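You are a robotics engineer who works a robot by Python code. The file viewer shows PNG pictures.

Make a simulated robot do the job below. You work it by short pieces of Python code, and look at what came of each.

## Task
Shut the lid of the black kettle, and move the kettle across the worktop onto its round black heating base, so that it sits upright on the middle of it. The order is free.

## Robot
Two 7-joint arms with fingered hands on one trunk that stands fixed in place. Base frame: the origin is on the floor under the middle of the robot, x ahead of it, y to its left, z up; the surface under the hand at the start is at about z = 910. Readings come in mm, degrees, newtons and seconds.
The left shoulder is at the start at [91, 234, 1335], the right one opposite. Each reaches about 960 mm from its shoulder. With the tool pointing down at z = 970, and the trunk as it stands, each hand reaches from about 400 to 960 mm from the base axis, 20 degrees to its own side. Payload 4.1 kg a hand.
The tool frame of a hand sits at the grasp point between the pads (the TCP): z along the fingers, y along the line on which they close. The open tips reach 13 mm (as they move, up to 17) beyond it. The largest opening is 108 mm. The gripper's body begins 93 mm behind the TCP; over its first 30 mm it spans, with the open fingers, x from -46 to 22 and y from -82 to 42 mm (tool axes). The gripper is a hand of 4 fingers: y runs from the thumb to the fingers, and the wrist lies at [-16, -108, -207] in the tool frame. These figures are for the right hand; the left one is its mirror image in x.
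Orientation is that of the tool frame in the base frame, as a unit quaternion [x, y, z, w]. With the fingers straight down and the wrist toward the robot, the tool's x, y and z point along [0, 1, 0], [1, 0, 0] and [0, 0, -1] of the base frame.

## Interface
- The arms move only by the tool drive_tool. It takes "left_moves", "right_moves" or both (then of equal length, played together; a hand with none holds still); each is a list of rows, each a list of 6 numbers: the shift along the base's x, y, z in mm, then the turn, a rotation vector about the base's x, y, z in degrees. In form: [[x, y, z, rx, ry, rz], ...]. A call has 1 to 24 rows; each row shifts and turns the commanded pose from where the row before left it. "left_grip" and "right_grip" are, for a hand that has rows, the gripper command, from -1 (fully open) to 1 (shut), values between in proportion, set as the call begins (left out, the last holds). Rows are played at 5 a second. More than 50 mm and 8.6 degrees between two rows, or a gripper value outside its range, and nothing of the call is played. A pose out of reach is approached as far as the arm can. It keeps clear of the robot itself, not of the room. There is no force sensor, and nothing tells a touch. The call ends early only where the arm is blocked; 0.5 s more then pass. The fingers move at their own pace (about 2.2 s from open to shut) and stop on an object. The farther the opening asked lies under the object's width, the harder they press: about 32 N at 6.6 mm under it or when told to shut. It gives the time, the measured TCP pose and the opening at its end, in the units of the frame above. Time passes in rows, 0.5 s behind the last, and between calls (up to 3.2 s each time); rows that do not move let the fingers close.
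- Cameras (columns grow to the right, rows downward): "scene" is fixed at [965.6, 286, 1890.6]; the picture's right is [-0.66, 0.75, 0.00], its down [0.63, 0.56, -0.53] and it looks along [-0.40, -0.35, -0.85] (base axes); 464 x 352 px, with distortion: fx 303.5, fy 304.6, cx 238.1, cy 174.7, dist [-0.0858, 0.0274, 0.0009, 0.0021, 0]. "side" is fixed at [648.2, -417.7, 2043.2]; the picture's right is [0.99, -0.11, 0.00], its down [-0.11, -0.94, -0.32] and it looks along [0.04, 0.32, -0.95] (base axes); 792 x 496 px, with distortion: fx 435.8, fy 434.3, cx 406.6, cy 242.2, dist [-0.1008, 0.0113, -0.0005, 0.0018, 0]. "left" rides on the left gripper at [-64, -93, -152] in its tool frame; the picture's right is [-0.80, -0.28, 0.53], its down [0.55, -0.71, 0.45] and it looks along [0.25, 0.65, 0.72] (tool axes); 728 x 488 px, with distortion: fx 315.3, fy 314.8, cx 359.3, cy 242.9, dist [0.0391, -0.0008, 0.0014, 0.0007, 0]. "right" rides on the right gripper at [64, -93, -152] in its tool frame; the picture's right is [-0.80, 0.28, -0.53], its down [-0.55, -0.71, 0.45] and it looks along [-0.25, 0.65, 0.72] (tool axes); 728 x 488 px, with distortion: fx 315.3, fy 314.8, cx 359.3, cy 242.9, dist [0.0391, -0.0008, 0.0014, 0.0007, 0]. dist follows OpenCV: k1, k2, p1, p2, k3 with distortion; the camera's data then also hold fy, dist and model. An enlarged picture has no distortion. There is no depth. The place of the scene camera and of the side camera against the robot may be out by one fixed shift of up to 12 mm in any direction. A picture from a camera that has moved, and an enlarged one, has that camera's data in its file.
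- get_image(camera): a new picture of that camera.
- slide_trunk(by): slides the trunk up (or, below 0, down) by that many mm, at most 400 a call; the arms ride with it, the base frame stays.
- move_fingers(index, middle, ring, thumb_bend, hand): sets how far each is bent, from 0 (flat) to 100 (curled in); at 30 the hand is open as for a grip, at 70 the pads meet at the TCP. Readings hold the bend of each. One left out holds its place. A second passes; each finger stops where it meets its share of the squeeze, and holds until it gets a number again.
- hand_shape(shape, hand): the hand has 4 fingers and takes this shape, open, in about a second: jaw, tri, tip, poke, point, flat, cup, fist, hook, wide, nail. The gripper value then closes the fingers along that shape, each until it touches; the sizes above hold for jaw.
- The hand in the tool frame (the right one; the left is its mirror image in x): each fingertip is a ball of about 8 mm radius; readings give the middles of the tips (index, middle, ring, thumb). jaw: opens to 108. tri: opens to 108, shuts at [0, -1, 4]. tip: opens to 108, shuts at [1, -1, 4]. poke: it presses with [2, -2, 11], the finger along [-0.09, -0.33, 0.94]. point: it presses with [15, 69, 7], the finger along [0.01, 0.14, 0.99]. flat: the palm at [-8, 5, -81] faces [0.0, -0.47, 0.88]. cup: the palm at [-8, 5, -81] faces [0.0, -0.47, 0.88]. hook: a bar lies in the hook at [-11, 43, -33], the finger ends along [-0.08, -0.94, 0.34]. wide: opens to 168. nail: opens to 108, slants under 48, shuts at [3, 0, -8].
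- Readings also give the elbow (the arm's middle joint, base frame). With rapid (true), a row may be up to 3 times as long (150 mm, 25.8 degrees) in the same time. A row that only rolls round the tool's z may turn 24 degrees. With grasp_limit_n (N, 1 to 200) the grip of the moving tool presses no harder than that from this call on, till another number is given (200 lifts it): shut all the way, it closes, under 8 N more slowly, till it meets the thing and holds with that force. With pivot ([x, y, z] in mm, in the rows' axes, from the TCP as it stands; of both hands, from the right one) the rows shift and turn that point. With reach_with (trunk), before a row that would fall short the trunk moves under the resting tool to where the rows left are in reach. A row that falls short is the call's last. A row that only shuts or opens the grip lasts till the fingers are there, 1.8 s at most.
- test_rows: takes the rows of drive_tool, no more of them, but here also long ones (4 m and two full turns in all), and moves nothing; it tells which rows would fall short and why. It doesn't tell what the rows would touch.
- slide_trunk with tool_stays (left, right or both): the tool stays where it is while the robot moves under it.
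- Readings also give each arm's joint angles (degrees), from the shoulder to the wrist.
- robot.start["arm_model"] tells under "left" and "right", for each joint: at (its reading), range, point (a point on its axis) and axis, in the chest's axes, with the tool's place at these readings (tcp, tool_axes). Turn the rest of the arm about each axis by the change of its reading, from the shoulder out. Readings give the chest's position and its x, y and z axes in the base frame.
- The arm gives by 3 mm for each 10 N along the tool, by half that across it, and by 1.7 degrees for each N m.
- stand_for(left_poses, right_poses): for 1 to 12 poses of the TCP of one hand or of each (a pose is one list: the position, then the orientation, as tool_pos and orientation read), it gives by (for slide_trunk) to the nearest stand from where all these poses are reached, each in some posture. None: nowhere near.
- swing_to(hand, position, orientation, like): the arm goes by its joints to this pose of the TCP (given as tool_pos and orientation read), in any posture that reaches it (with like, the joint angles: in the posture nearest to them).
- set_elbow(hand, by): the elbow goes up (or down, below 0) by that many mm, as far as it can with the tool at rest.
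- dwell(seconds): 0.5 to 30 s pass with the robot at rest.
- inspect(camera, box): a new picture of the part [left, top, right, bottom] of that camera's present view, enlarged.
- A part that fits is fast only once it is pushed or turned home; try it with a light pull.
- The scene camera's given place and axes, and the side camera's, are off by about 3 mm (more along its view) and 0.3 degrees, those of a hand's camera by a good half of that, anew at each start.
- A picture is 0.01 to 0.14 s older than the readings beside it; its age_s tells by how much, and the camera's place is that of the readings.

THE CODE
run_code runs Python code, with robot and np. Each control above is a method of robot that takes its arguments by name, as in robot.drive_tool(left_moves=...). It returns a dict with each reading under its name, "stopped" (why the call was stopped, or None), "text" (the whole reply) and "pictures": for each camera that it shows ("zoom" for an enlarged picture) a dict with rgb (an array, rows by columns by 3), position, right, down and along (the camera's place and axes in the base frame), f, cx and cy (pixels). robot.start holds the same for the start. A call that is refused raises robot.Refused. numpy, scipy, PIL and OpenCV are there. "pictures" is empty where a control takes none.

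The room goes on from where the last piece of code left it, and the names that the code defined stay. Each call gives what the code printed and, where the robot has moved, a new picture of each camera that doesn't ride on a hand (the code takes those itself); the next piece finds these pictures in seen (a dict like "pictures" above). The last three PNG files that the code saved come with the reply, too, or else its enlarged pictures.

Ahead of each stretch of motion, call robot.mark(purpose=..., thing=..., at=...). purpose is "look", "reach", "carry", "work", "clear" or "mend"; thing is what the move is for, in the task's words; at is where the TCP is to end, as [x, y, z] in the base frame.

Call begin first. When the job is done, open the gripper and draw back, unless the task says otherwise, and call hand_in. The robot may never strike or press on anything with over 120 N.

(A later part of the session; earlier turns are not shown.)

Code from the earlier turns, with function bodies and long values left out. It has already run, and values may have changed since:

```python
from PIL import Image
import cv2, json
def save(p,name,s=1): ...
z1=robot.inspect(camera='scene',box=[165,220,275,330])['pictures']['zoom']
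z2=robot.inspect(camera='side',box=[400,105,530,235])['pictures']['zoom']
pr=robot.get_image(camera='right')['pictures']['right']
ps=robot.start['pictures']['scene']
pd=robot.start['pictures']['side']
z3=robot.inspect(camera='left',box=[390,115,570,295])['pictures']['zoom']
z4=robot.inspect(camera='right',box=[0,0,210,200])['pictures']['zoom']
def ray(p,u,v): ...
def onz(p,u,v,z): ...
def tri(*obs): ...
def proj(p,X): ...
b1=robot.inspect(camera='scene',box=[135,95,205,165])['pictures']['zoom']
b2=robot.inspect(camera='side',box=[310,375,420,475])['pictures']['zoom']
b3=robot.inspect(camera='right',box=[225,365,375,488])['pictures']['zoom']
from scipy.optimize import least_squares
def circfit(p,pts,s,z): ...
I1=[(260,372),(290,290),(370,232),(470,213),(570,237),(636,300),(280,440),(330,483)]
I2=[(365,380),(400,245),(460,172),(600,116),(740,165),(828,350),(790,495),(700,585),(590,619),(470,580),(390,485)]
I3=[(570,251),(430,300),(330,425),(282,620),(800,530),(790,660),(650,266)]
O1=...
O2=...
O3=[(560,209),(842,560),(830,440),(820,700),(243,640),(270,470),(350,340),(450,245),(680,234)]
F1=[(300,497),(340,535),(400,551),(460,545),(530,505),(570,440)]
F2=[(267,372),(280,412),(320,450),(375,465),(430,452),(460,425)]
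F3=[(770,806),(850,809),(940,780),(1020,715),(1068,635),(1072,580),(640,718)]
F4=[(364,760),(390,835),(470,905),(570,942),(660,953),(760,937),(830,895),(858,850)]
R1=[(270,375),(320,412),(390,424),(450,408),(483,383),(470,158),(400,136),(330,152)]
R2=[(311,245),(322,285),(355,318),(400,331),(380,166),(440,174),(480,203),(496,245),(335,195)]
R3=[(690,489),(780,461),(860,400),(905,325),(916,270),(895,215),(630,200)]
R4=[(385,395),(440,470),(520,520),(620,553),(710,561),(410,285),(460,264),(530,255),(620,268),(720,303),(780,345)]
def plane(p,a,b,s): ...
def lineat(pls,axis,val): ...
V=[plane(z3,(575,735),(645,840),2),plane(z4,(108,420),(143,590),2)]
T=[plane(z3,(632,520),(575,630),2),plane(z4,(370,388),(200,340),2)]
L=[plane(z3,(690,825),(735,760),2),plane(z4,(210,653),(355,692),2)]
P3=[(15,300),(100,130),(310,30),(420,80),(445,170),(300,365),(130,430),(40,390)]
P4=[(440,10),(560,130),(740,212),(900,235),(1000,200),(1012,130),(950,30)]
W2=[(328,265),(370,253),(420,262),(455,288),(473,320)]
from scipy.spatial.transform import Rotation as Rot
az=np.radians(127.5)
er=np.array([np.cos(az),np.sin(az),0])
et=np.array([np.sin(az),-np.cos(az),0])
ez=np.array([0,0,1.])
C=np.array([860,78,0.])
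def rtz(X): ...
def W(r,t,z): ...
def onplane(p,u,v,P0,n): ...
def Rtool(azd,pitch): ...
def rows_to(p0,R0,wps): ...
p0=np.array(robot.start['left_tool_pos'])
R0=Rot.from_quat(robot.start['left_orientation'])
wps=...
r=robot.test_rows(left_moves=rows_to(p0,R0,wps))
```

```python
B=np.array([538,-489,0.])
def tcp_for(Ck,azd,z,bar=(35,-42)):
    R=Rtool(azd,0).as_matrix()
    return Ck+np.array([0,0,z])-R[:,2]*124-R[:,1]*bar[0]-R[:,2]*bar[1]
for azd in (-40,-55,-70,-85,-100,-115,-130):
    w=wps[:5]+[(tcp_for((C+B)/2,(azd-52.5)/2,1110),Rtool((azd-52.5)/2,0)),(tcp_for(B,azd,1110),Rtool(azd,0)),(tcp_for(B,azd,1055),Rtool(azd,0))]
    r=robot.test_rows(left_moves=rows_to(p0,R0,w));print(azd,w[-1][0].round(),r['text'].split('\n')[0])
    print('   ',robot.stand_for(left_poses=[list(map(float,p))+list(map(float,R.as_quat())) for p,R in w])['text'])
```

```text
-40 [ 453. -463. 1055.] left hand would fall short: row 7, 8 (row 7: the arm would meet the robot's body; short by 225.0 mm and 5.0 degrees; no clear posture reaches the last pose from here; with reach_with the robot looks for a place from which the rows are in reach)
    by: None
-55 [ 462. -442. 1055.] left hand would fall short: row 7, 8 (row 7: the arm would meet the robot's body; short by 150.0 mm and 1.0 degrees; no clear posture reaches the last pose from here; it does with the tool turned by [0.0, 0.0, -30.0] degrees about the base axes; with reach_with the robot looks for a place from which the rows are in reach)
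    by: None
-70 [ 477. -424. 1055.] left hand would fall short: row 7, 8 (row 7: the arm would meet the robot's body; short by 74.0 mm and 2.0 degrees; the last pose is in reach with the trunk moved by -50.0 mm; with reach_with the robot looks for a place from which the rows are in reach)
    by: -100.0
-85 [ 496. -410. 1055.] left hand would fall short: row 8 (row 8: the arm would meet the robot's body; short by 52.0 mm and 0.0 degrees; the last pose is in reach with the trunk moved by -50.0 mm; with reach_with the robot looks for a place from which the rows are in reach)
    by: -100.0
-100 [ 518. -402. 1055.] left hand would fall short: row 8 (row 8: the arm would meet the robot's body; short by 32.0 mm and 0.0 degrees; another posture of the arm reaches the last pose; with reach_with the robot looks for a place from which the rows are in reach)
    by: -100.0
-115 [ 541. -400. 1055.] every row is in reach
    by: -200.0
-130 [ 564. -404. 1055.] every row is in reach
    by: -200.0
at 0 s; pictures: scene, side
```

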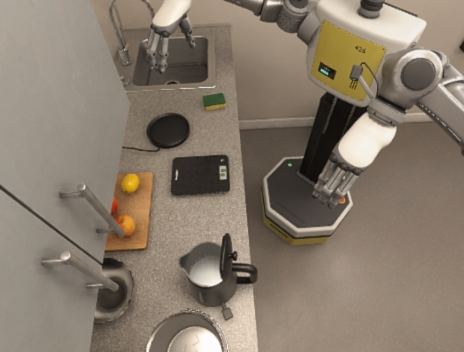

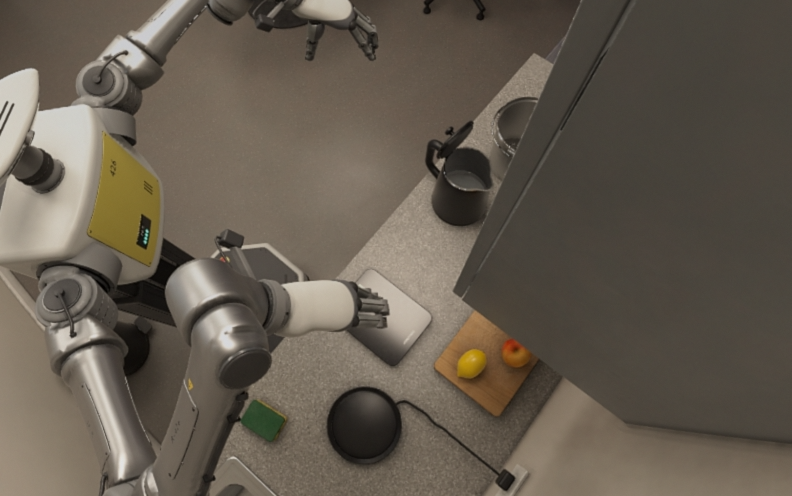

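```python
from scipy.spatial.transform import Slerp
cmd=dict(p=p0.copy(),R=Rtool(0,90))
def ease(n):
    s=np.arange(1,n+1)/n; return 0.5-0.5*np.cos(np.pi*s)
def line(pa,Ra,pb,Rb,ss):
    sl=Slerp([0,1],Rot.concatenate([Ra,Rb])); return [(pa+(np.array(pb)-pa)*s,sl(min(1,max(0,s)))) for s in ss]
def show(r):
    print('stopped',r['stopped'],'t',r['time_s'])
    for k in ('left_tool_pos','left_orientation','left_grip_width','left_bend','left_fingertips','left_joint angles','left_elbow','chest position'): print(k,r.get(k))
    Rm=Rot.from_quat(r['left_orientation']); print('err',(np.array(r['left_tool_pos'])-cmd['p']).round(1),np.degrees((Rm*cmd['R'].inv()).as_rotvec()).round(1),'rtz',rtz(r['left_tool_pos']))
def play(w,**kw):
    rows=rows_to(cmd['p'],cmd['R'],w); a=np.array(rows)
    print('rows',len(rows),'max',np.linalg.norm(a[:,:3],axis=1).max().round(1),np.linalg.norm(a[:,3:],axis=1).max().round(1))
    r=robot.drive_tool(left_moves=rows,**kw); cmd['p']=np.array(w[-1][0],float);cmd['R']=w[-1][1]; show(r); return r
def mark(purpose,thing,at): robot.mark(purpose=purpose,thing=thing,at=[round(float(x),1) for x in at])
HD=-52.5
pre=W(108,0,1180)
w=line(cmd['p'],cmd['R'],pre,Rtool(HD,30),ease(14))
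print(robot.test_rows(left_moves=rows_to(cmd['p'],cmd['R'],w))['text'].split('\n')[0])
mark('reach','lid of the black kettle',pre)
r=play(w,left_grip=0.0)
l1=robot.get_image(camera='left')['pictures']['left'];save(l1,'l.png',1.5)
q1=robot.inspect(camera='right',box=[0,0,210,200])['pictures']['zoom'];save(q1,'q1.png',1.5)
q2=robot.inspect(camera='side',box=[380,90,530,235])['pictures']['zoom'];save(q2,'q2.png',1.5)
```

```text
every row is in reach
rows 14 max 31.0 8.7
Traceback (most recent call last):
  File "code9", line 22, in <module>
    r=play(w,left_grip=0.0)
  File "code9", line 15, in play
    r=robot.drive_tool(left_moves=rows,**kw); cmd['p']=np.array(w[-1][0],float);cmd['R']=w[-1][1]; show(r); return r
Refused: row 7 steps farther than a row can; nothing moved
at 0 s; pictures: scene, side
```

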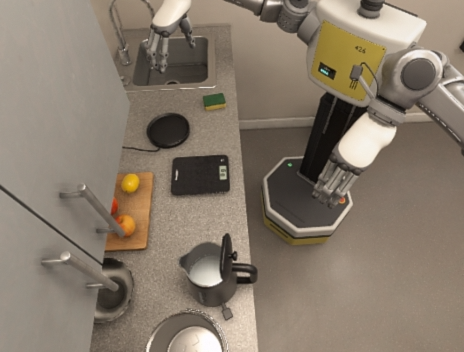

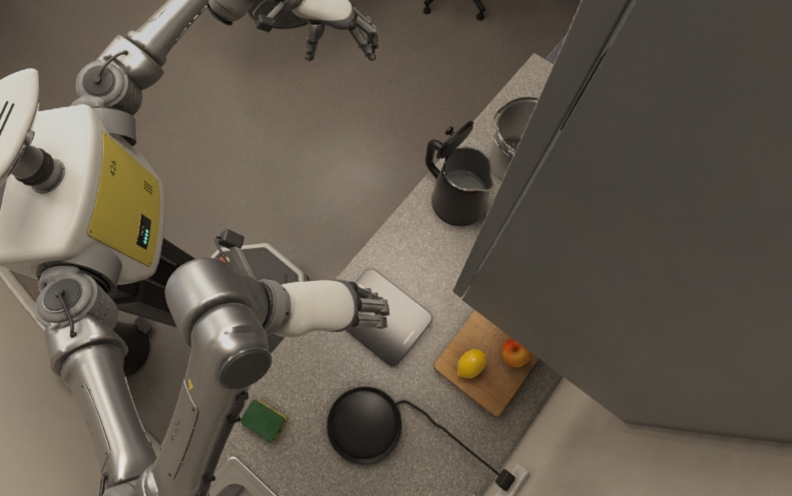

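```python
cmd=dict(p=p0.copy(),R=Rtool(-90,90))
print('check',np.degrees((cmd['R']*R0.inv()).magnitude()))
assert np.degrees((cmd['R']*R0.inv()).magnitude())<0.5
w=line(cmd['p'],cmd['R'],pre,Rtool(HD,30),ease(14))
t=robot.test_rows(left_moves=rows_to(cmd['p'],cmd['R'],w))['text'];print(t)
assert t.startswith('every')
mark('reach','lid of the black kettle',pre)
r=play(w,left_grip=0.0)
l1=robot.get_image(camera='left')['pictures']['left'];save(l1,'l.png',1.5)
q1=robot.inspect(camera='right',box=[0,0,210,200])['pictures']['zoom'];save(q1,'q1.png',1.5)
q2=robot.inspect(camera='side',box=[380,90,530,235])['pictures']['zoom'];save(q2,'q2.png',1.5)
```

```text
check 0.08098342045851734
every row is in reach
left fingertips at the last pose, as now bent (base frame): [[845.0, 195.0, 1187.0], [839.0, 202.0, 1171.0], [833.0, 213.0, 1157.0], [743.0, 128.0, 1174.0]]
rows 14 max 31.0 7.8
stopped None t 3.8
left_tool_pos [792.6, 162.9, 1180.0]
left_orientation [0.384, 0.777, -0.221, 0.447]
left_grip_width 53.6
left_bend [50.0, 50.0, 50.0, 49.0]
left_fingertips [[-9.4, 35.2, 4.4], [10.2, 35.7, 5.2], [26.7, 35.8, 0.1], [2.6, -33.9, 2.4]]
left_joint angles [43.7, 41.8, -35.9, 105.5, 17.3, -59.5, 117.7]
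left_elbow [352.8, 444.9, 1130.1]
chest position [5.0, -1.4, 1311.8]
err [-1.7 -0.8  0. ] [ 0.1  0.1 -0.1] rtz [ 108.4   -1.8 1180. ]
at 4 s; pictures: scene, side, l.png, q1.png, q2.png
```

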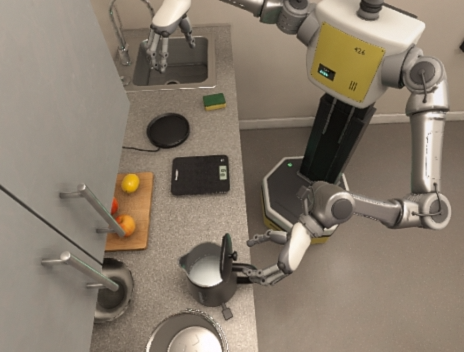

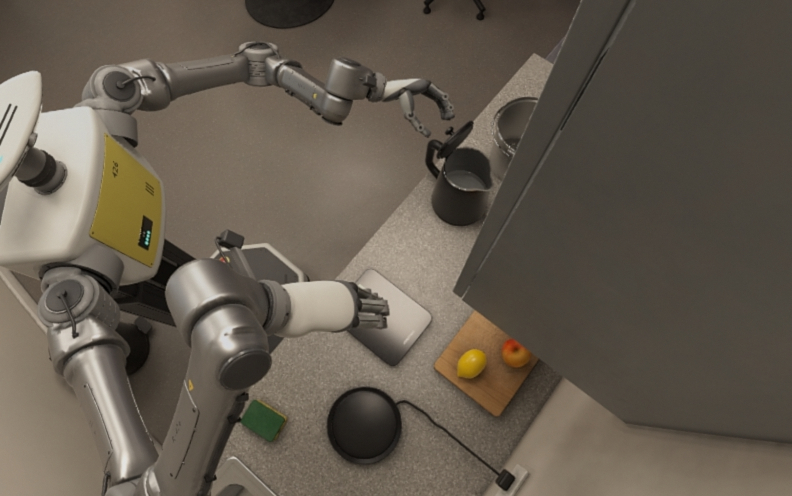

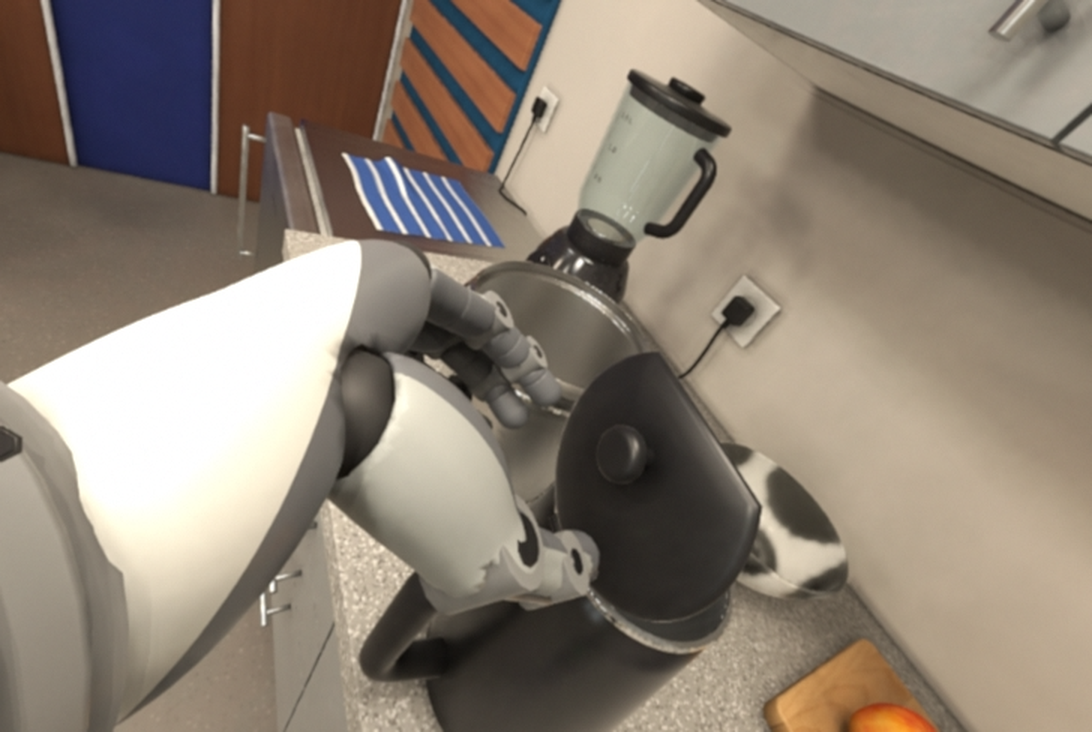

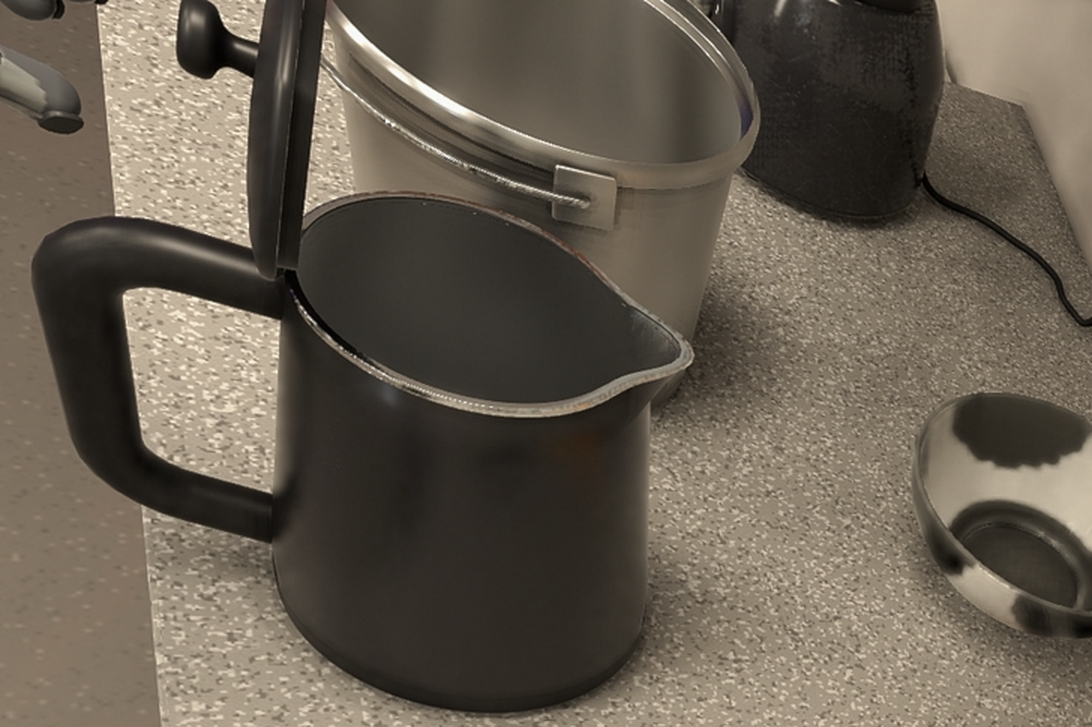

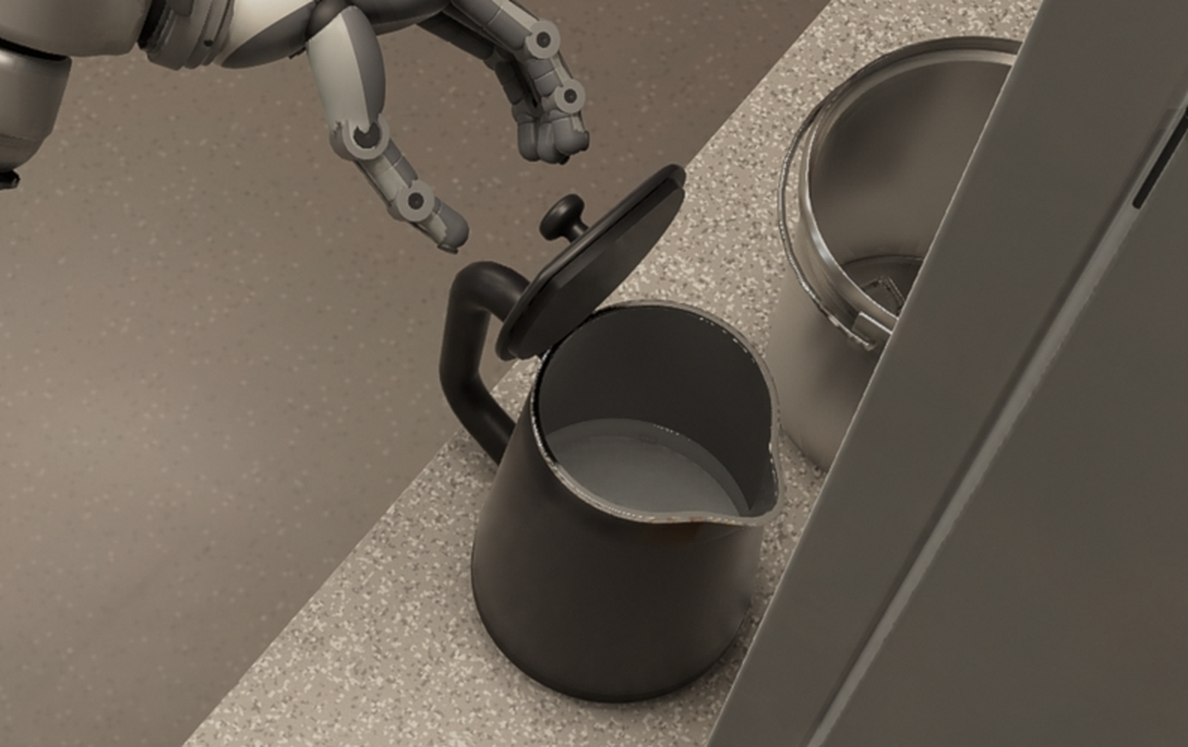

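```python
for n,o in dict(knob=[(l1,619/1.5,454/1.5),(z3,495/2,357/2),(z4,255/2,52/2)],c1=[(l1,657/1.5,352/1.5),(z3,368/2,203/2),(q2,680/1.5,168/1.5)],c2=[(l1,760/1.5,507/1.5),(z3,652/2,213/2)]).items():
    X,e=tri(*o);print(n,X,rtz(X),e)
    X,e=tri(*o[:2]);print(n,X,rtz(X),e)
def overlay(p,curves,name,s=1.5):
    im=cv2.resize(p['rgb'],None,fx=s,fy=s,interpolation=cv2.INTER_CUBIC).copy()
    for c,col in curves:
        for u,v in proj(p,np.array(c,float)):
            if abs(u)<5e3 and abs(v)<5e3: cv2.circle(im,(int(round((u+.5)*s-.5)),int(round((v+.5)*s-.5))),1,col,-1)
    Image.fromarray(im).save(name)
def circ(c,r,z,n=90): a=np.linspace(0,2*np.pi,n); return np.stack([c[0]+r*np.cos(a),c[1]+r*np.sin(a),np.full(n,z)],1)
hb=[W(124.3+(1045-z)*0.045,0,z) for z in range(965,1075,5)]+[W(r,0,1086) for r in range(62,120,5)]+[W(r,0,947) for r in range(78,120,5)]
cv=[(circ(C,61,1098),(0,255,0)),(circ(C,80,912),(0,255,0)),(hb,(255,0,0))]
overlay(l1,cv,'l.png',2); overlay(q1,cv,'q1.png')
```

```text
knob [ 813.   136.2 1185.3] [  74.8   -1.9 1185.3] [0.3, 0.9, 1.3]
knob [ 813.7  136.2 1185.5] [  74.4   -1.3 1185.5] [0.3, 0.3]
c1 [ 861.6  138.8 1210.4] [  47.3   38.3 1210.4] [1.3, 1.7, 3.0]
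c1 [ 861.5  140.  1211.8] [  48.3   38.9 1211.8] [0.2, 0.2]
c2 [ 796.6   90.8 1212.8] [  48.8  -42.5 1212.8] [0.6, 0.6]
c2 [ 796.6   90.8 1212.8] [  48.8  -42.5 1212.8] [0.6, 0.6]
at 4 s; pictures: l.png, q1.png
```

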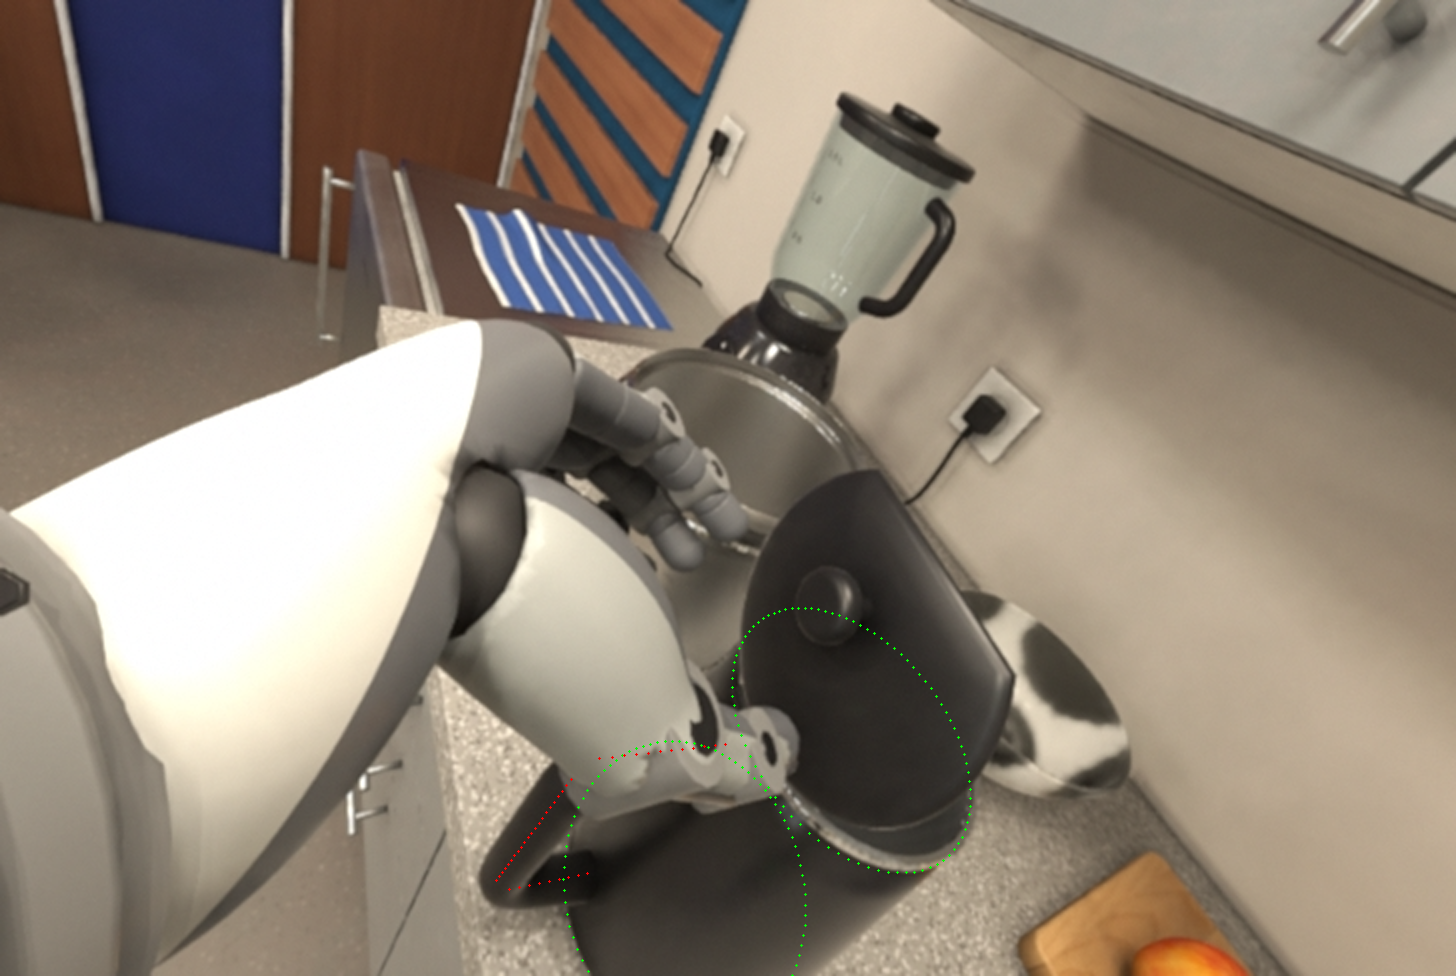

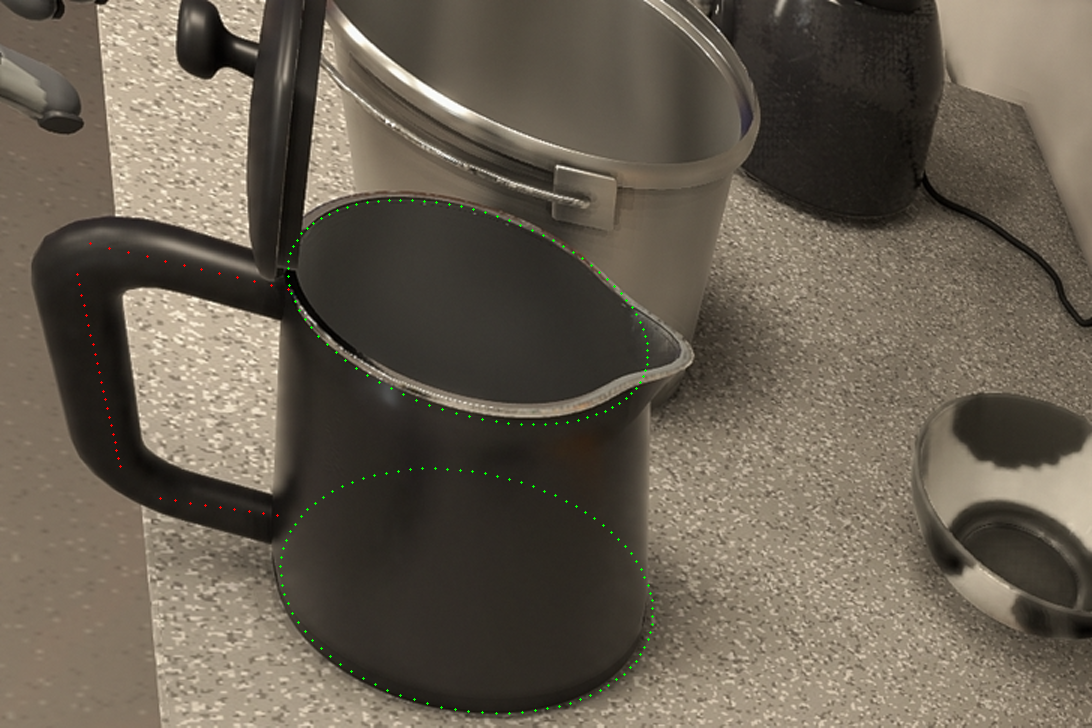

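```python
tips=np.array(r['left_fingertips'])
H=W(61,0,1100)
def lidpose(th,extra=0,s=78,ns=7):
    a=np.radians(th);u=-np.cos(a)*er+np.sin(a)*ez;n=np.sin(a)*er+np.cos(a)*ez
    R=Rtool(HD,30+(83-th)/83*40)
    d=(R.apply(tips)@(-n)).max()+8
    return H+s*u+(ns+d+extra)*n,R
ths=[83,77,70,62,54,46,38,30,22,15,9,4.5,1.5,0]
a=lidpose(83)
w=line(cmd['p'],cmd['R'],a[0],a[1],[0.25,0.62])+[lidpose(t) for t in ths]
for p,R in w: print(rtz(p))
t=robot.test_rows(left_moves=rows_to(cmd['p'],cmd['R'],w))['text'];print(t)
assert t.startswith('every')
mark('work','lid of the black kettle',w[-1][0])
r=play(w)
l2=robot.inspect(camera='left',box=[230,190,560,450])['pictures']['zoom'];save(l2,'l.png',1.5)
q1=robot.inspect(camera='right',box=[0,0,210,200])['pictures']['zoom'];save(q1,'q1.png',1.5)
q2=robot.inspect(camera='side',box=[400,105,530,235])['pictures']['zoom'];save(q2,'q2.png',1.5)
```

```text
[  99.5    0.  1180. ]
[  86.9    0.  1180.1]
[  74.    -0.  1180.2]
[  65.2   -0.  1181. ]
[  54.9    0.  1180.8]
[  43.2   -0.  1178.9]
[  31.9   -0.  1175.2]
[  21.2   -0.  1170. ]
[  12.    0. 1164.]
[   3.9   -0.  1157.2]
[  -3.2   -0.  1149.3]
[  -8.6   -0.  1141.7]
[ -12.5   -0.  1134.6]
[ -14.9    0.  1129.2]
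[ -16.3    0.  1125.9]
[ -17.    -0.  1124.2]
every row is in reach
left fingertips at the last pose, as now bent (base frame): [[902.0, 78.0, 1125.0], [891.0, 92.0, 1117.0], [881.0, 107.0, 1116.0], [839.0, 45.0, 1122.0]]
rows 16 max 12.9 3.9
stopped None t 7.5
left_tool_pos [867.4, 64.2, 1130.1]
left_orientation [0.436, 0.884, -0.067, 0.153]
left_grip_width 53.9
left_bend [50.0, 50.0, 50.0, 49.0]
left_fingertips [[-9.4, 35.2, 4.4], [10.2, 35.7, 5.2], [26.7, 35.8, 0.1], [2.6, -33.9, 2.4]]
left_joint angles [73.7, 22.4, -55.0, 65.9, 32.2, -81.2, 96.8]
left_elbow [463.2, 270.2, 1244.6]
chest position [4.2, -2.6, 1313.2]
err [-2.9 -0.3  5.9] [ 1.1 -0.2  0.1] rtz [ -15.5   -2.5 1130.1]
at 7 s; pictures: scene, side, l.png, q1.png, q2.png
```

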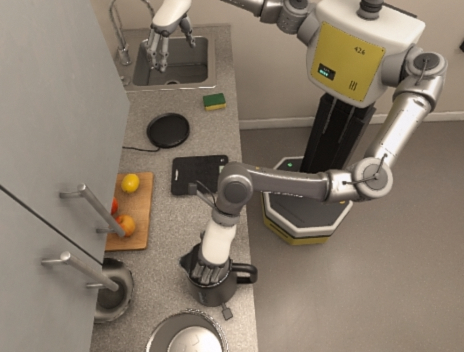

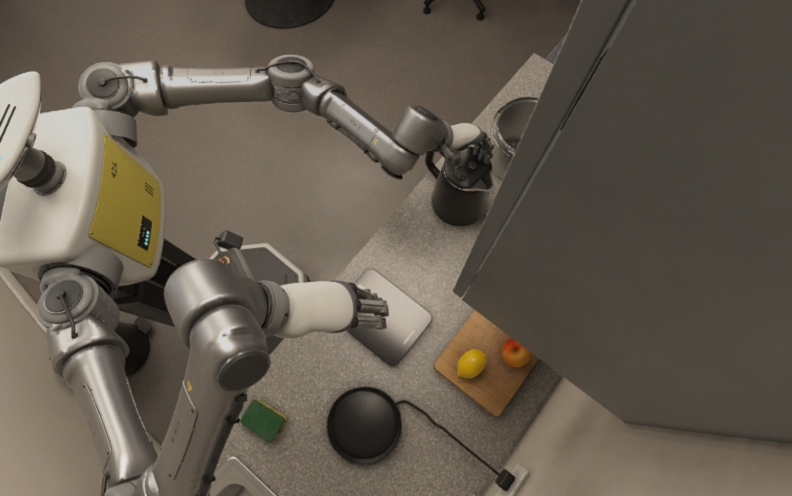

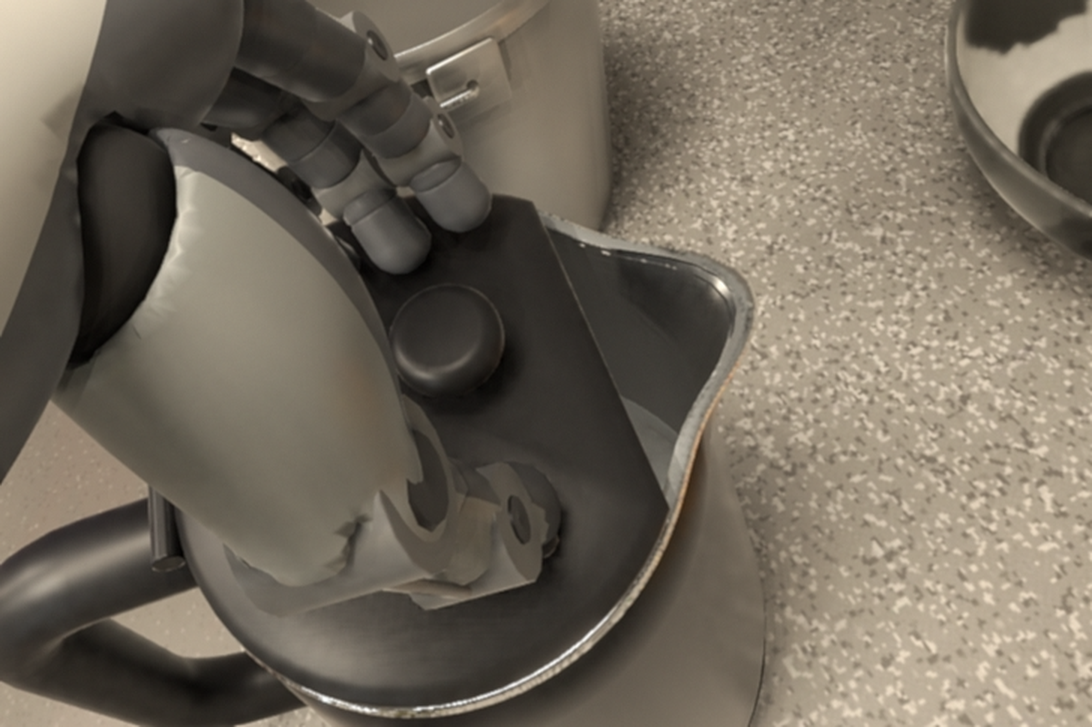

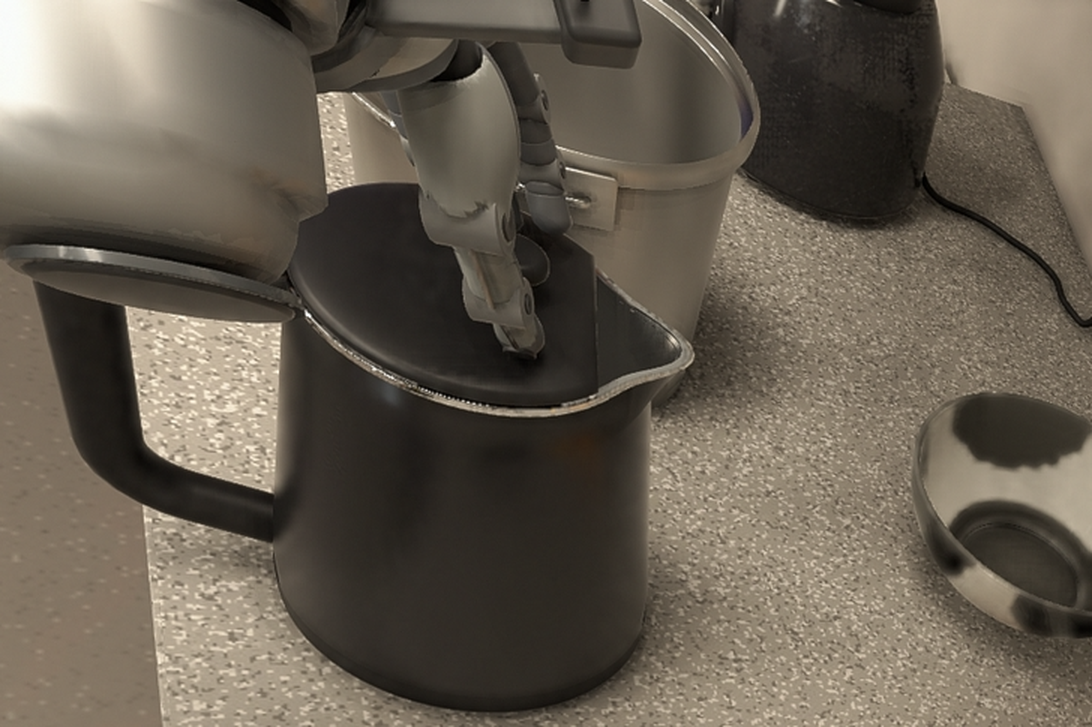

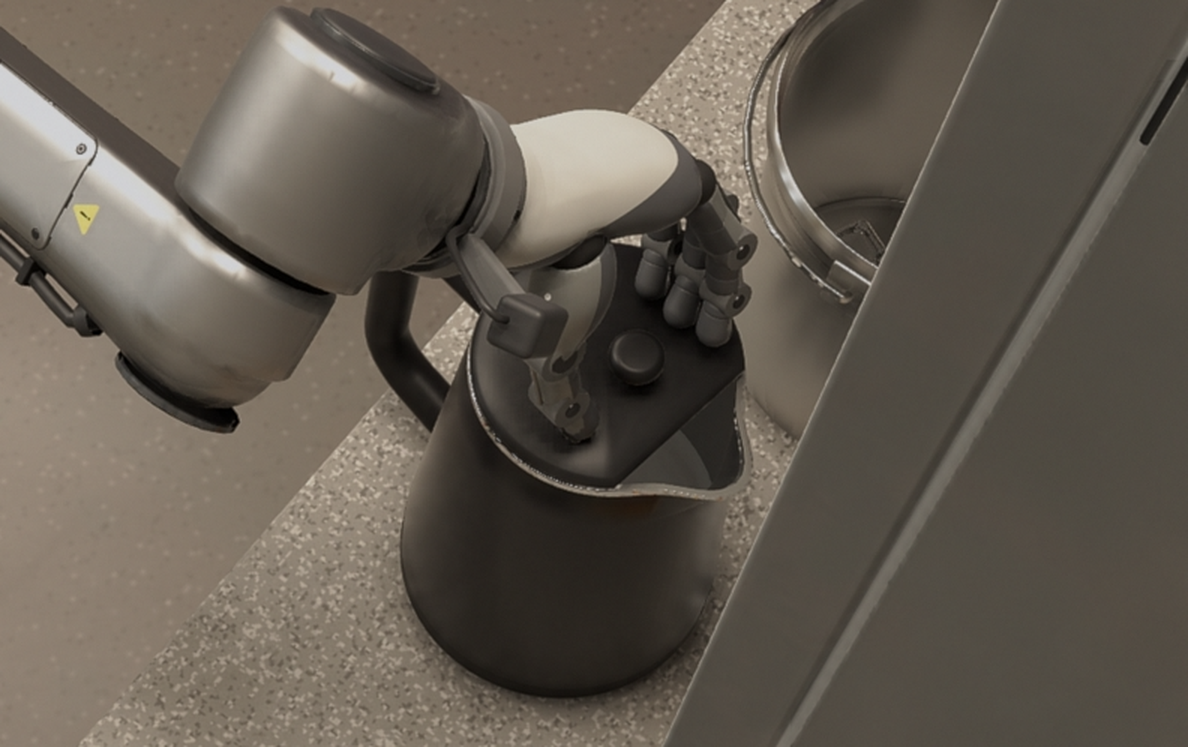

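```python
from scipy.interpolate import PchipInterpolator, CubicSpline
def spline(K,n,ss=None,wt=None):
    K=np.array(K,float); d=np.r_[0,np.cumsum(np.linalg.norm(np.diff(K*(wt if wt is not None else 1),axis=0),axis=1))]; d/=d[-1]
    return PchipInterpolator(d,K)(ease(n) if ss is None else ss)
K=[(-17,0,1124.2,70),(-8,0,1158,66),(50,-2,1172,50),(130,-5,1140,26),(163,-8,1085,9),(165,-8,1045,0)]
w=[(W(a,b,c),Rtool(HD,d)) for a,b,c,d in spline(K,17,wt=np.array([1,1,1,3]))]
t=robot.test_rows(left_moves=rows_to(cmd['p'],cmd['R'],w))['text'];print(t)
assert t.startswith('every')
mark('reach','handle of the black kettle',w[-1][0])
r=play(w,left_grip=-1)
r=robot.hand_shape(shape='hook',hand='left');show(r)
l2=robot.get_image(camera='left')['pictures']['left'];save(l2,'l.png',1.5)
q1=robot.inspect(camera='scene',box=[170,210,320,330])['pictures']['zoom'];save(q1,'q1.png',2)
q2=robot.inspect(camera='side',box=[360,90,510,235])['pictures']['zoom'];save(q2,'q2.png',1.5)
```

```text
every row is in reach
left fingertips at the last pose, as now bent (base frame): [[781.0, 222.0, 1055.0], [782.0, 221.0, 1036.0], [780.0, 226.0, 1019.0], [725.0, 180.0, 1043.0]]
rows 17 max 26.7 7.1
stopped None t 11.4
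left_tool_pos [751.4, 204.3, 1045.4]
left_orientation [0.311, 0.635, -0.315, 0.633]
left_grip_width 105.1
left_bend [31.0, 30.0, 30.0, 32.0]
left_fingertips [[-8.7, 60.3, 4.3], [10.0, 61.9, 4.2], [27.4, 60.9, -0.1], [7.7, -61.1, 2.2]]
left_joint angles [15.8, 20.6, -17.2, 90.8, -7.8, -10.7, 122.2]
left_elbow [208.0, 359.1, 974.1]
chest position [4.6, -1.0, 1312.7]
err [-1.8  0.3  0.4] [-0.2  0.3 -0.1] rtz [ 166.3   -9.3 1045.4]
stopped None t 13.0
left_tool_pos [751.4, 204.2, 1045.7]
left_orientation [0.311, 0.635, -0.315, 0.633]
left_grip_width 40.0
left_bend [42.0, 50.0, 54.0, 77.0]
left_fingertips [[-10.0, 50.4, -12.8], [11.1, 40.5, -9.9], [31.4, 35.9, -15.2], [-12.1, 43.9, -20.9]]
left_joint angles [15.8, 20.6, -17.2, 90.8, -7.8, -10.8, 122.2]
left_elbow [208.0, 359.1, 974.1]
chest position [4.6, -1.0, 1312.7]
err [-1.8  0.2  0.7] [-0.2  0.3 -0.1] rtz [ 166.2   -9.3 1045.7]
at 13 s; pictures: scene, side, l.png, q1.png, q2.png
```

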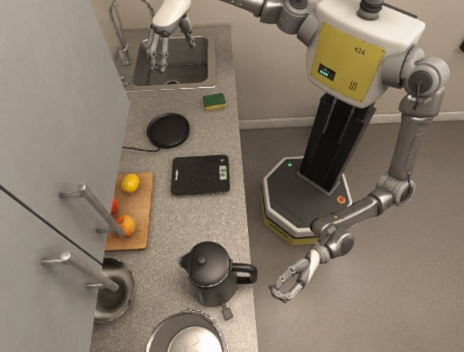

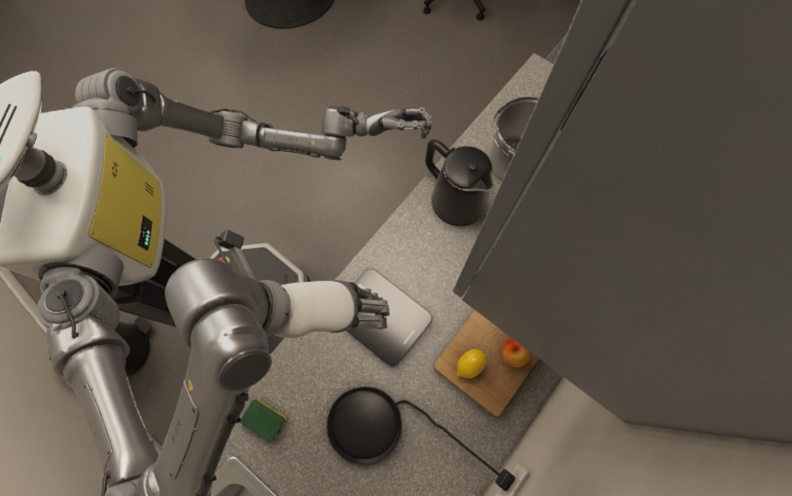

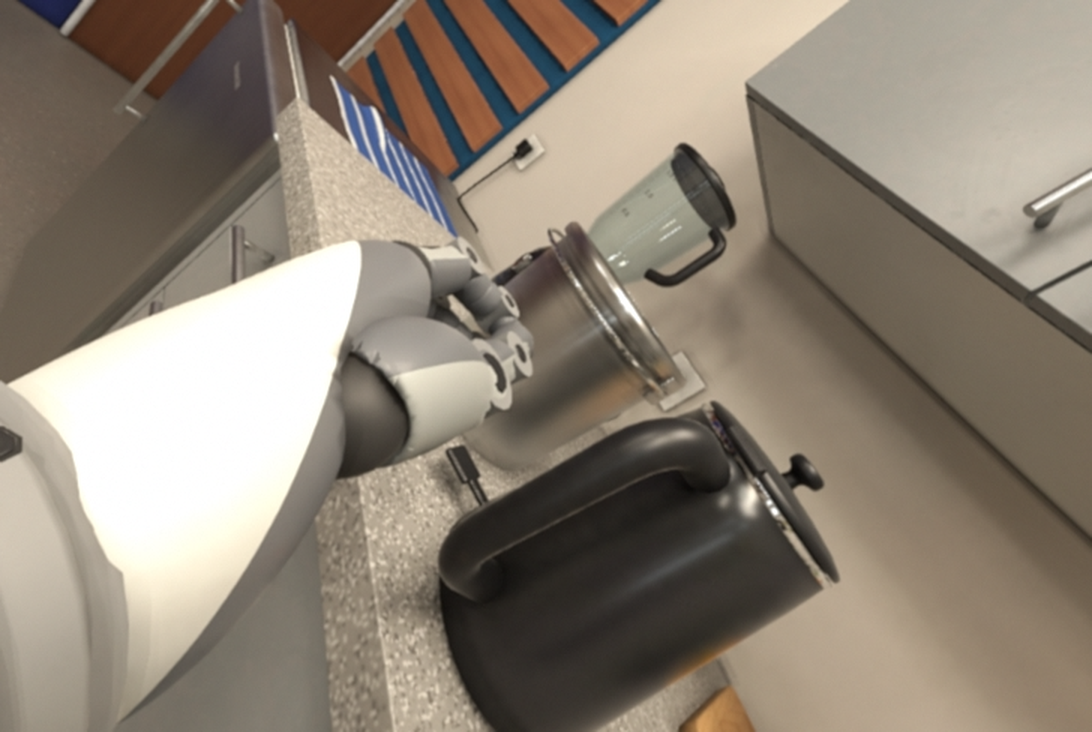

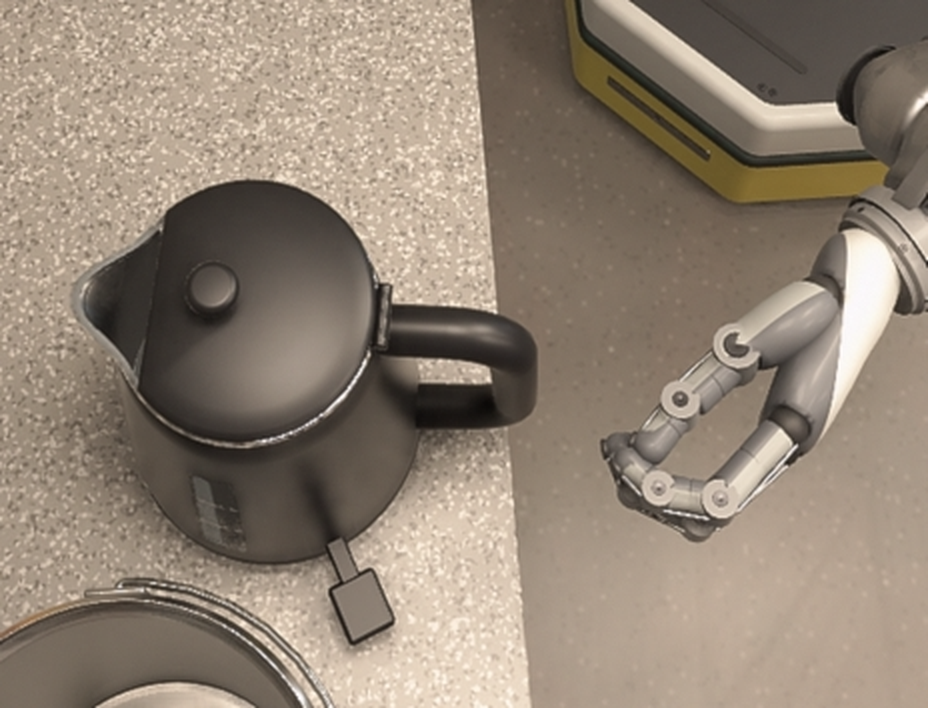

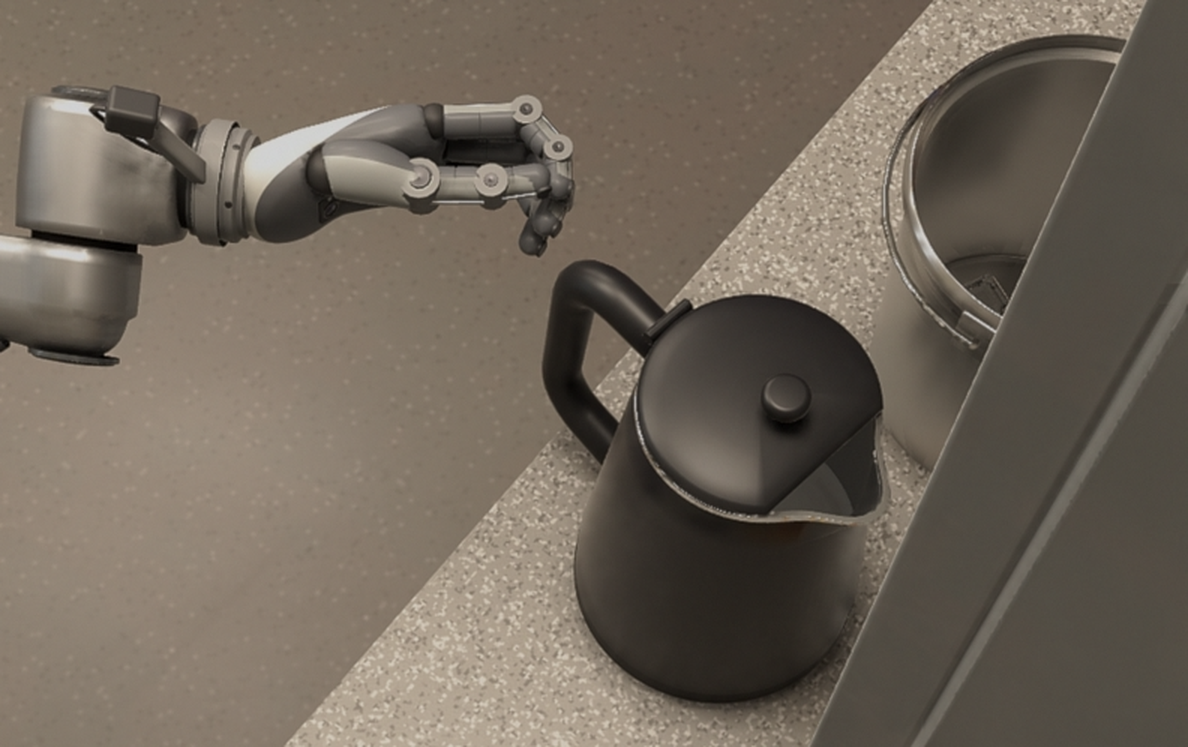

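```python
g=robot.inspect(camera='side',box=[380,95,445,150]);print(g['text']);save(g['pictures']['zoom'],'q2.png',1.5)
g=robot.inspect(camera='scene',box=[255,235,335,310]);save(g['pictures']['zoom'],'q1.png',2)
g=robot.inspect(camera='left',box=[200,140,380,330]);save(g['pictures']['zoom'],'l.png',1.5)
print(r['text'])
```

```text
8.80 times; it has an f, cx and cy of its own
time_s: 13.0
left_tool_pos: [751.4, 204.2, 1045.7]
left_orientation: [0.311, 0.635, -0.315, 0.633]
left_grip_width: 40.0
left_shape: hook
left_bend: [42.0, 50.0, 54.0, 77.0]
left_fingertips: [[-10.0, 50.4, -12.8], [11.1, 40.5, -9.9], [31.4, 35.9, -15.2], [-12.1, 43.9, -20.9]]
left_joint angles: [15.8, 20.6, -17.2, 90.8, -7.8, -10.8, 122.2]
left_elbow: [208.0, 359.1, 974.1]
right_tool_pos: [563.6, -288.7, 1390.7]
right_orientation: [0.707, 0.707, 0.0, -0.002]
right_grip_width: 107.7
right_shape: jaw
right_bend: [30.0, 30.0, 30.0, 30.0]
right_fingertips: [[9.3, 61.0, 3.5], [-9.3, 61.6, 4.7], [-28.8, 61.7, -0.9], [-7.1, -61.5, 1.4]]
right_joint angles: [83.9, 78.5, -37.9, 100.8, -95.6, 97.5, -139.2]
right_elbow: [294.0, -541.1, 1433.1]
trunk travel left (down, up): [-819.0, 121.0]
chest position: [4.6, -1.0, 1312.7]
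chest axes: [[1.0, 0.0, -0.0036], [0.0, 1.0, 0.0006], [0.0036, -0.0006, 1.0]]
at 13 s; pictures: q2.png, q1.png, l.png
```

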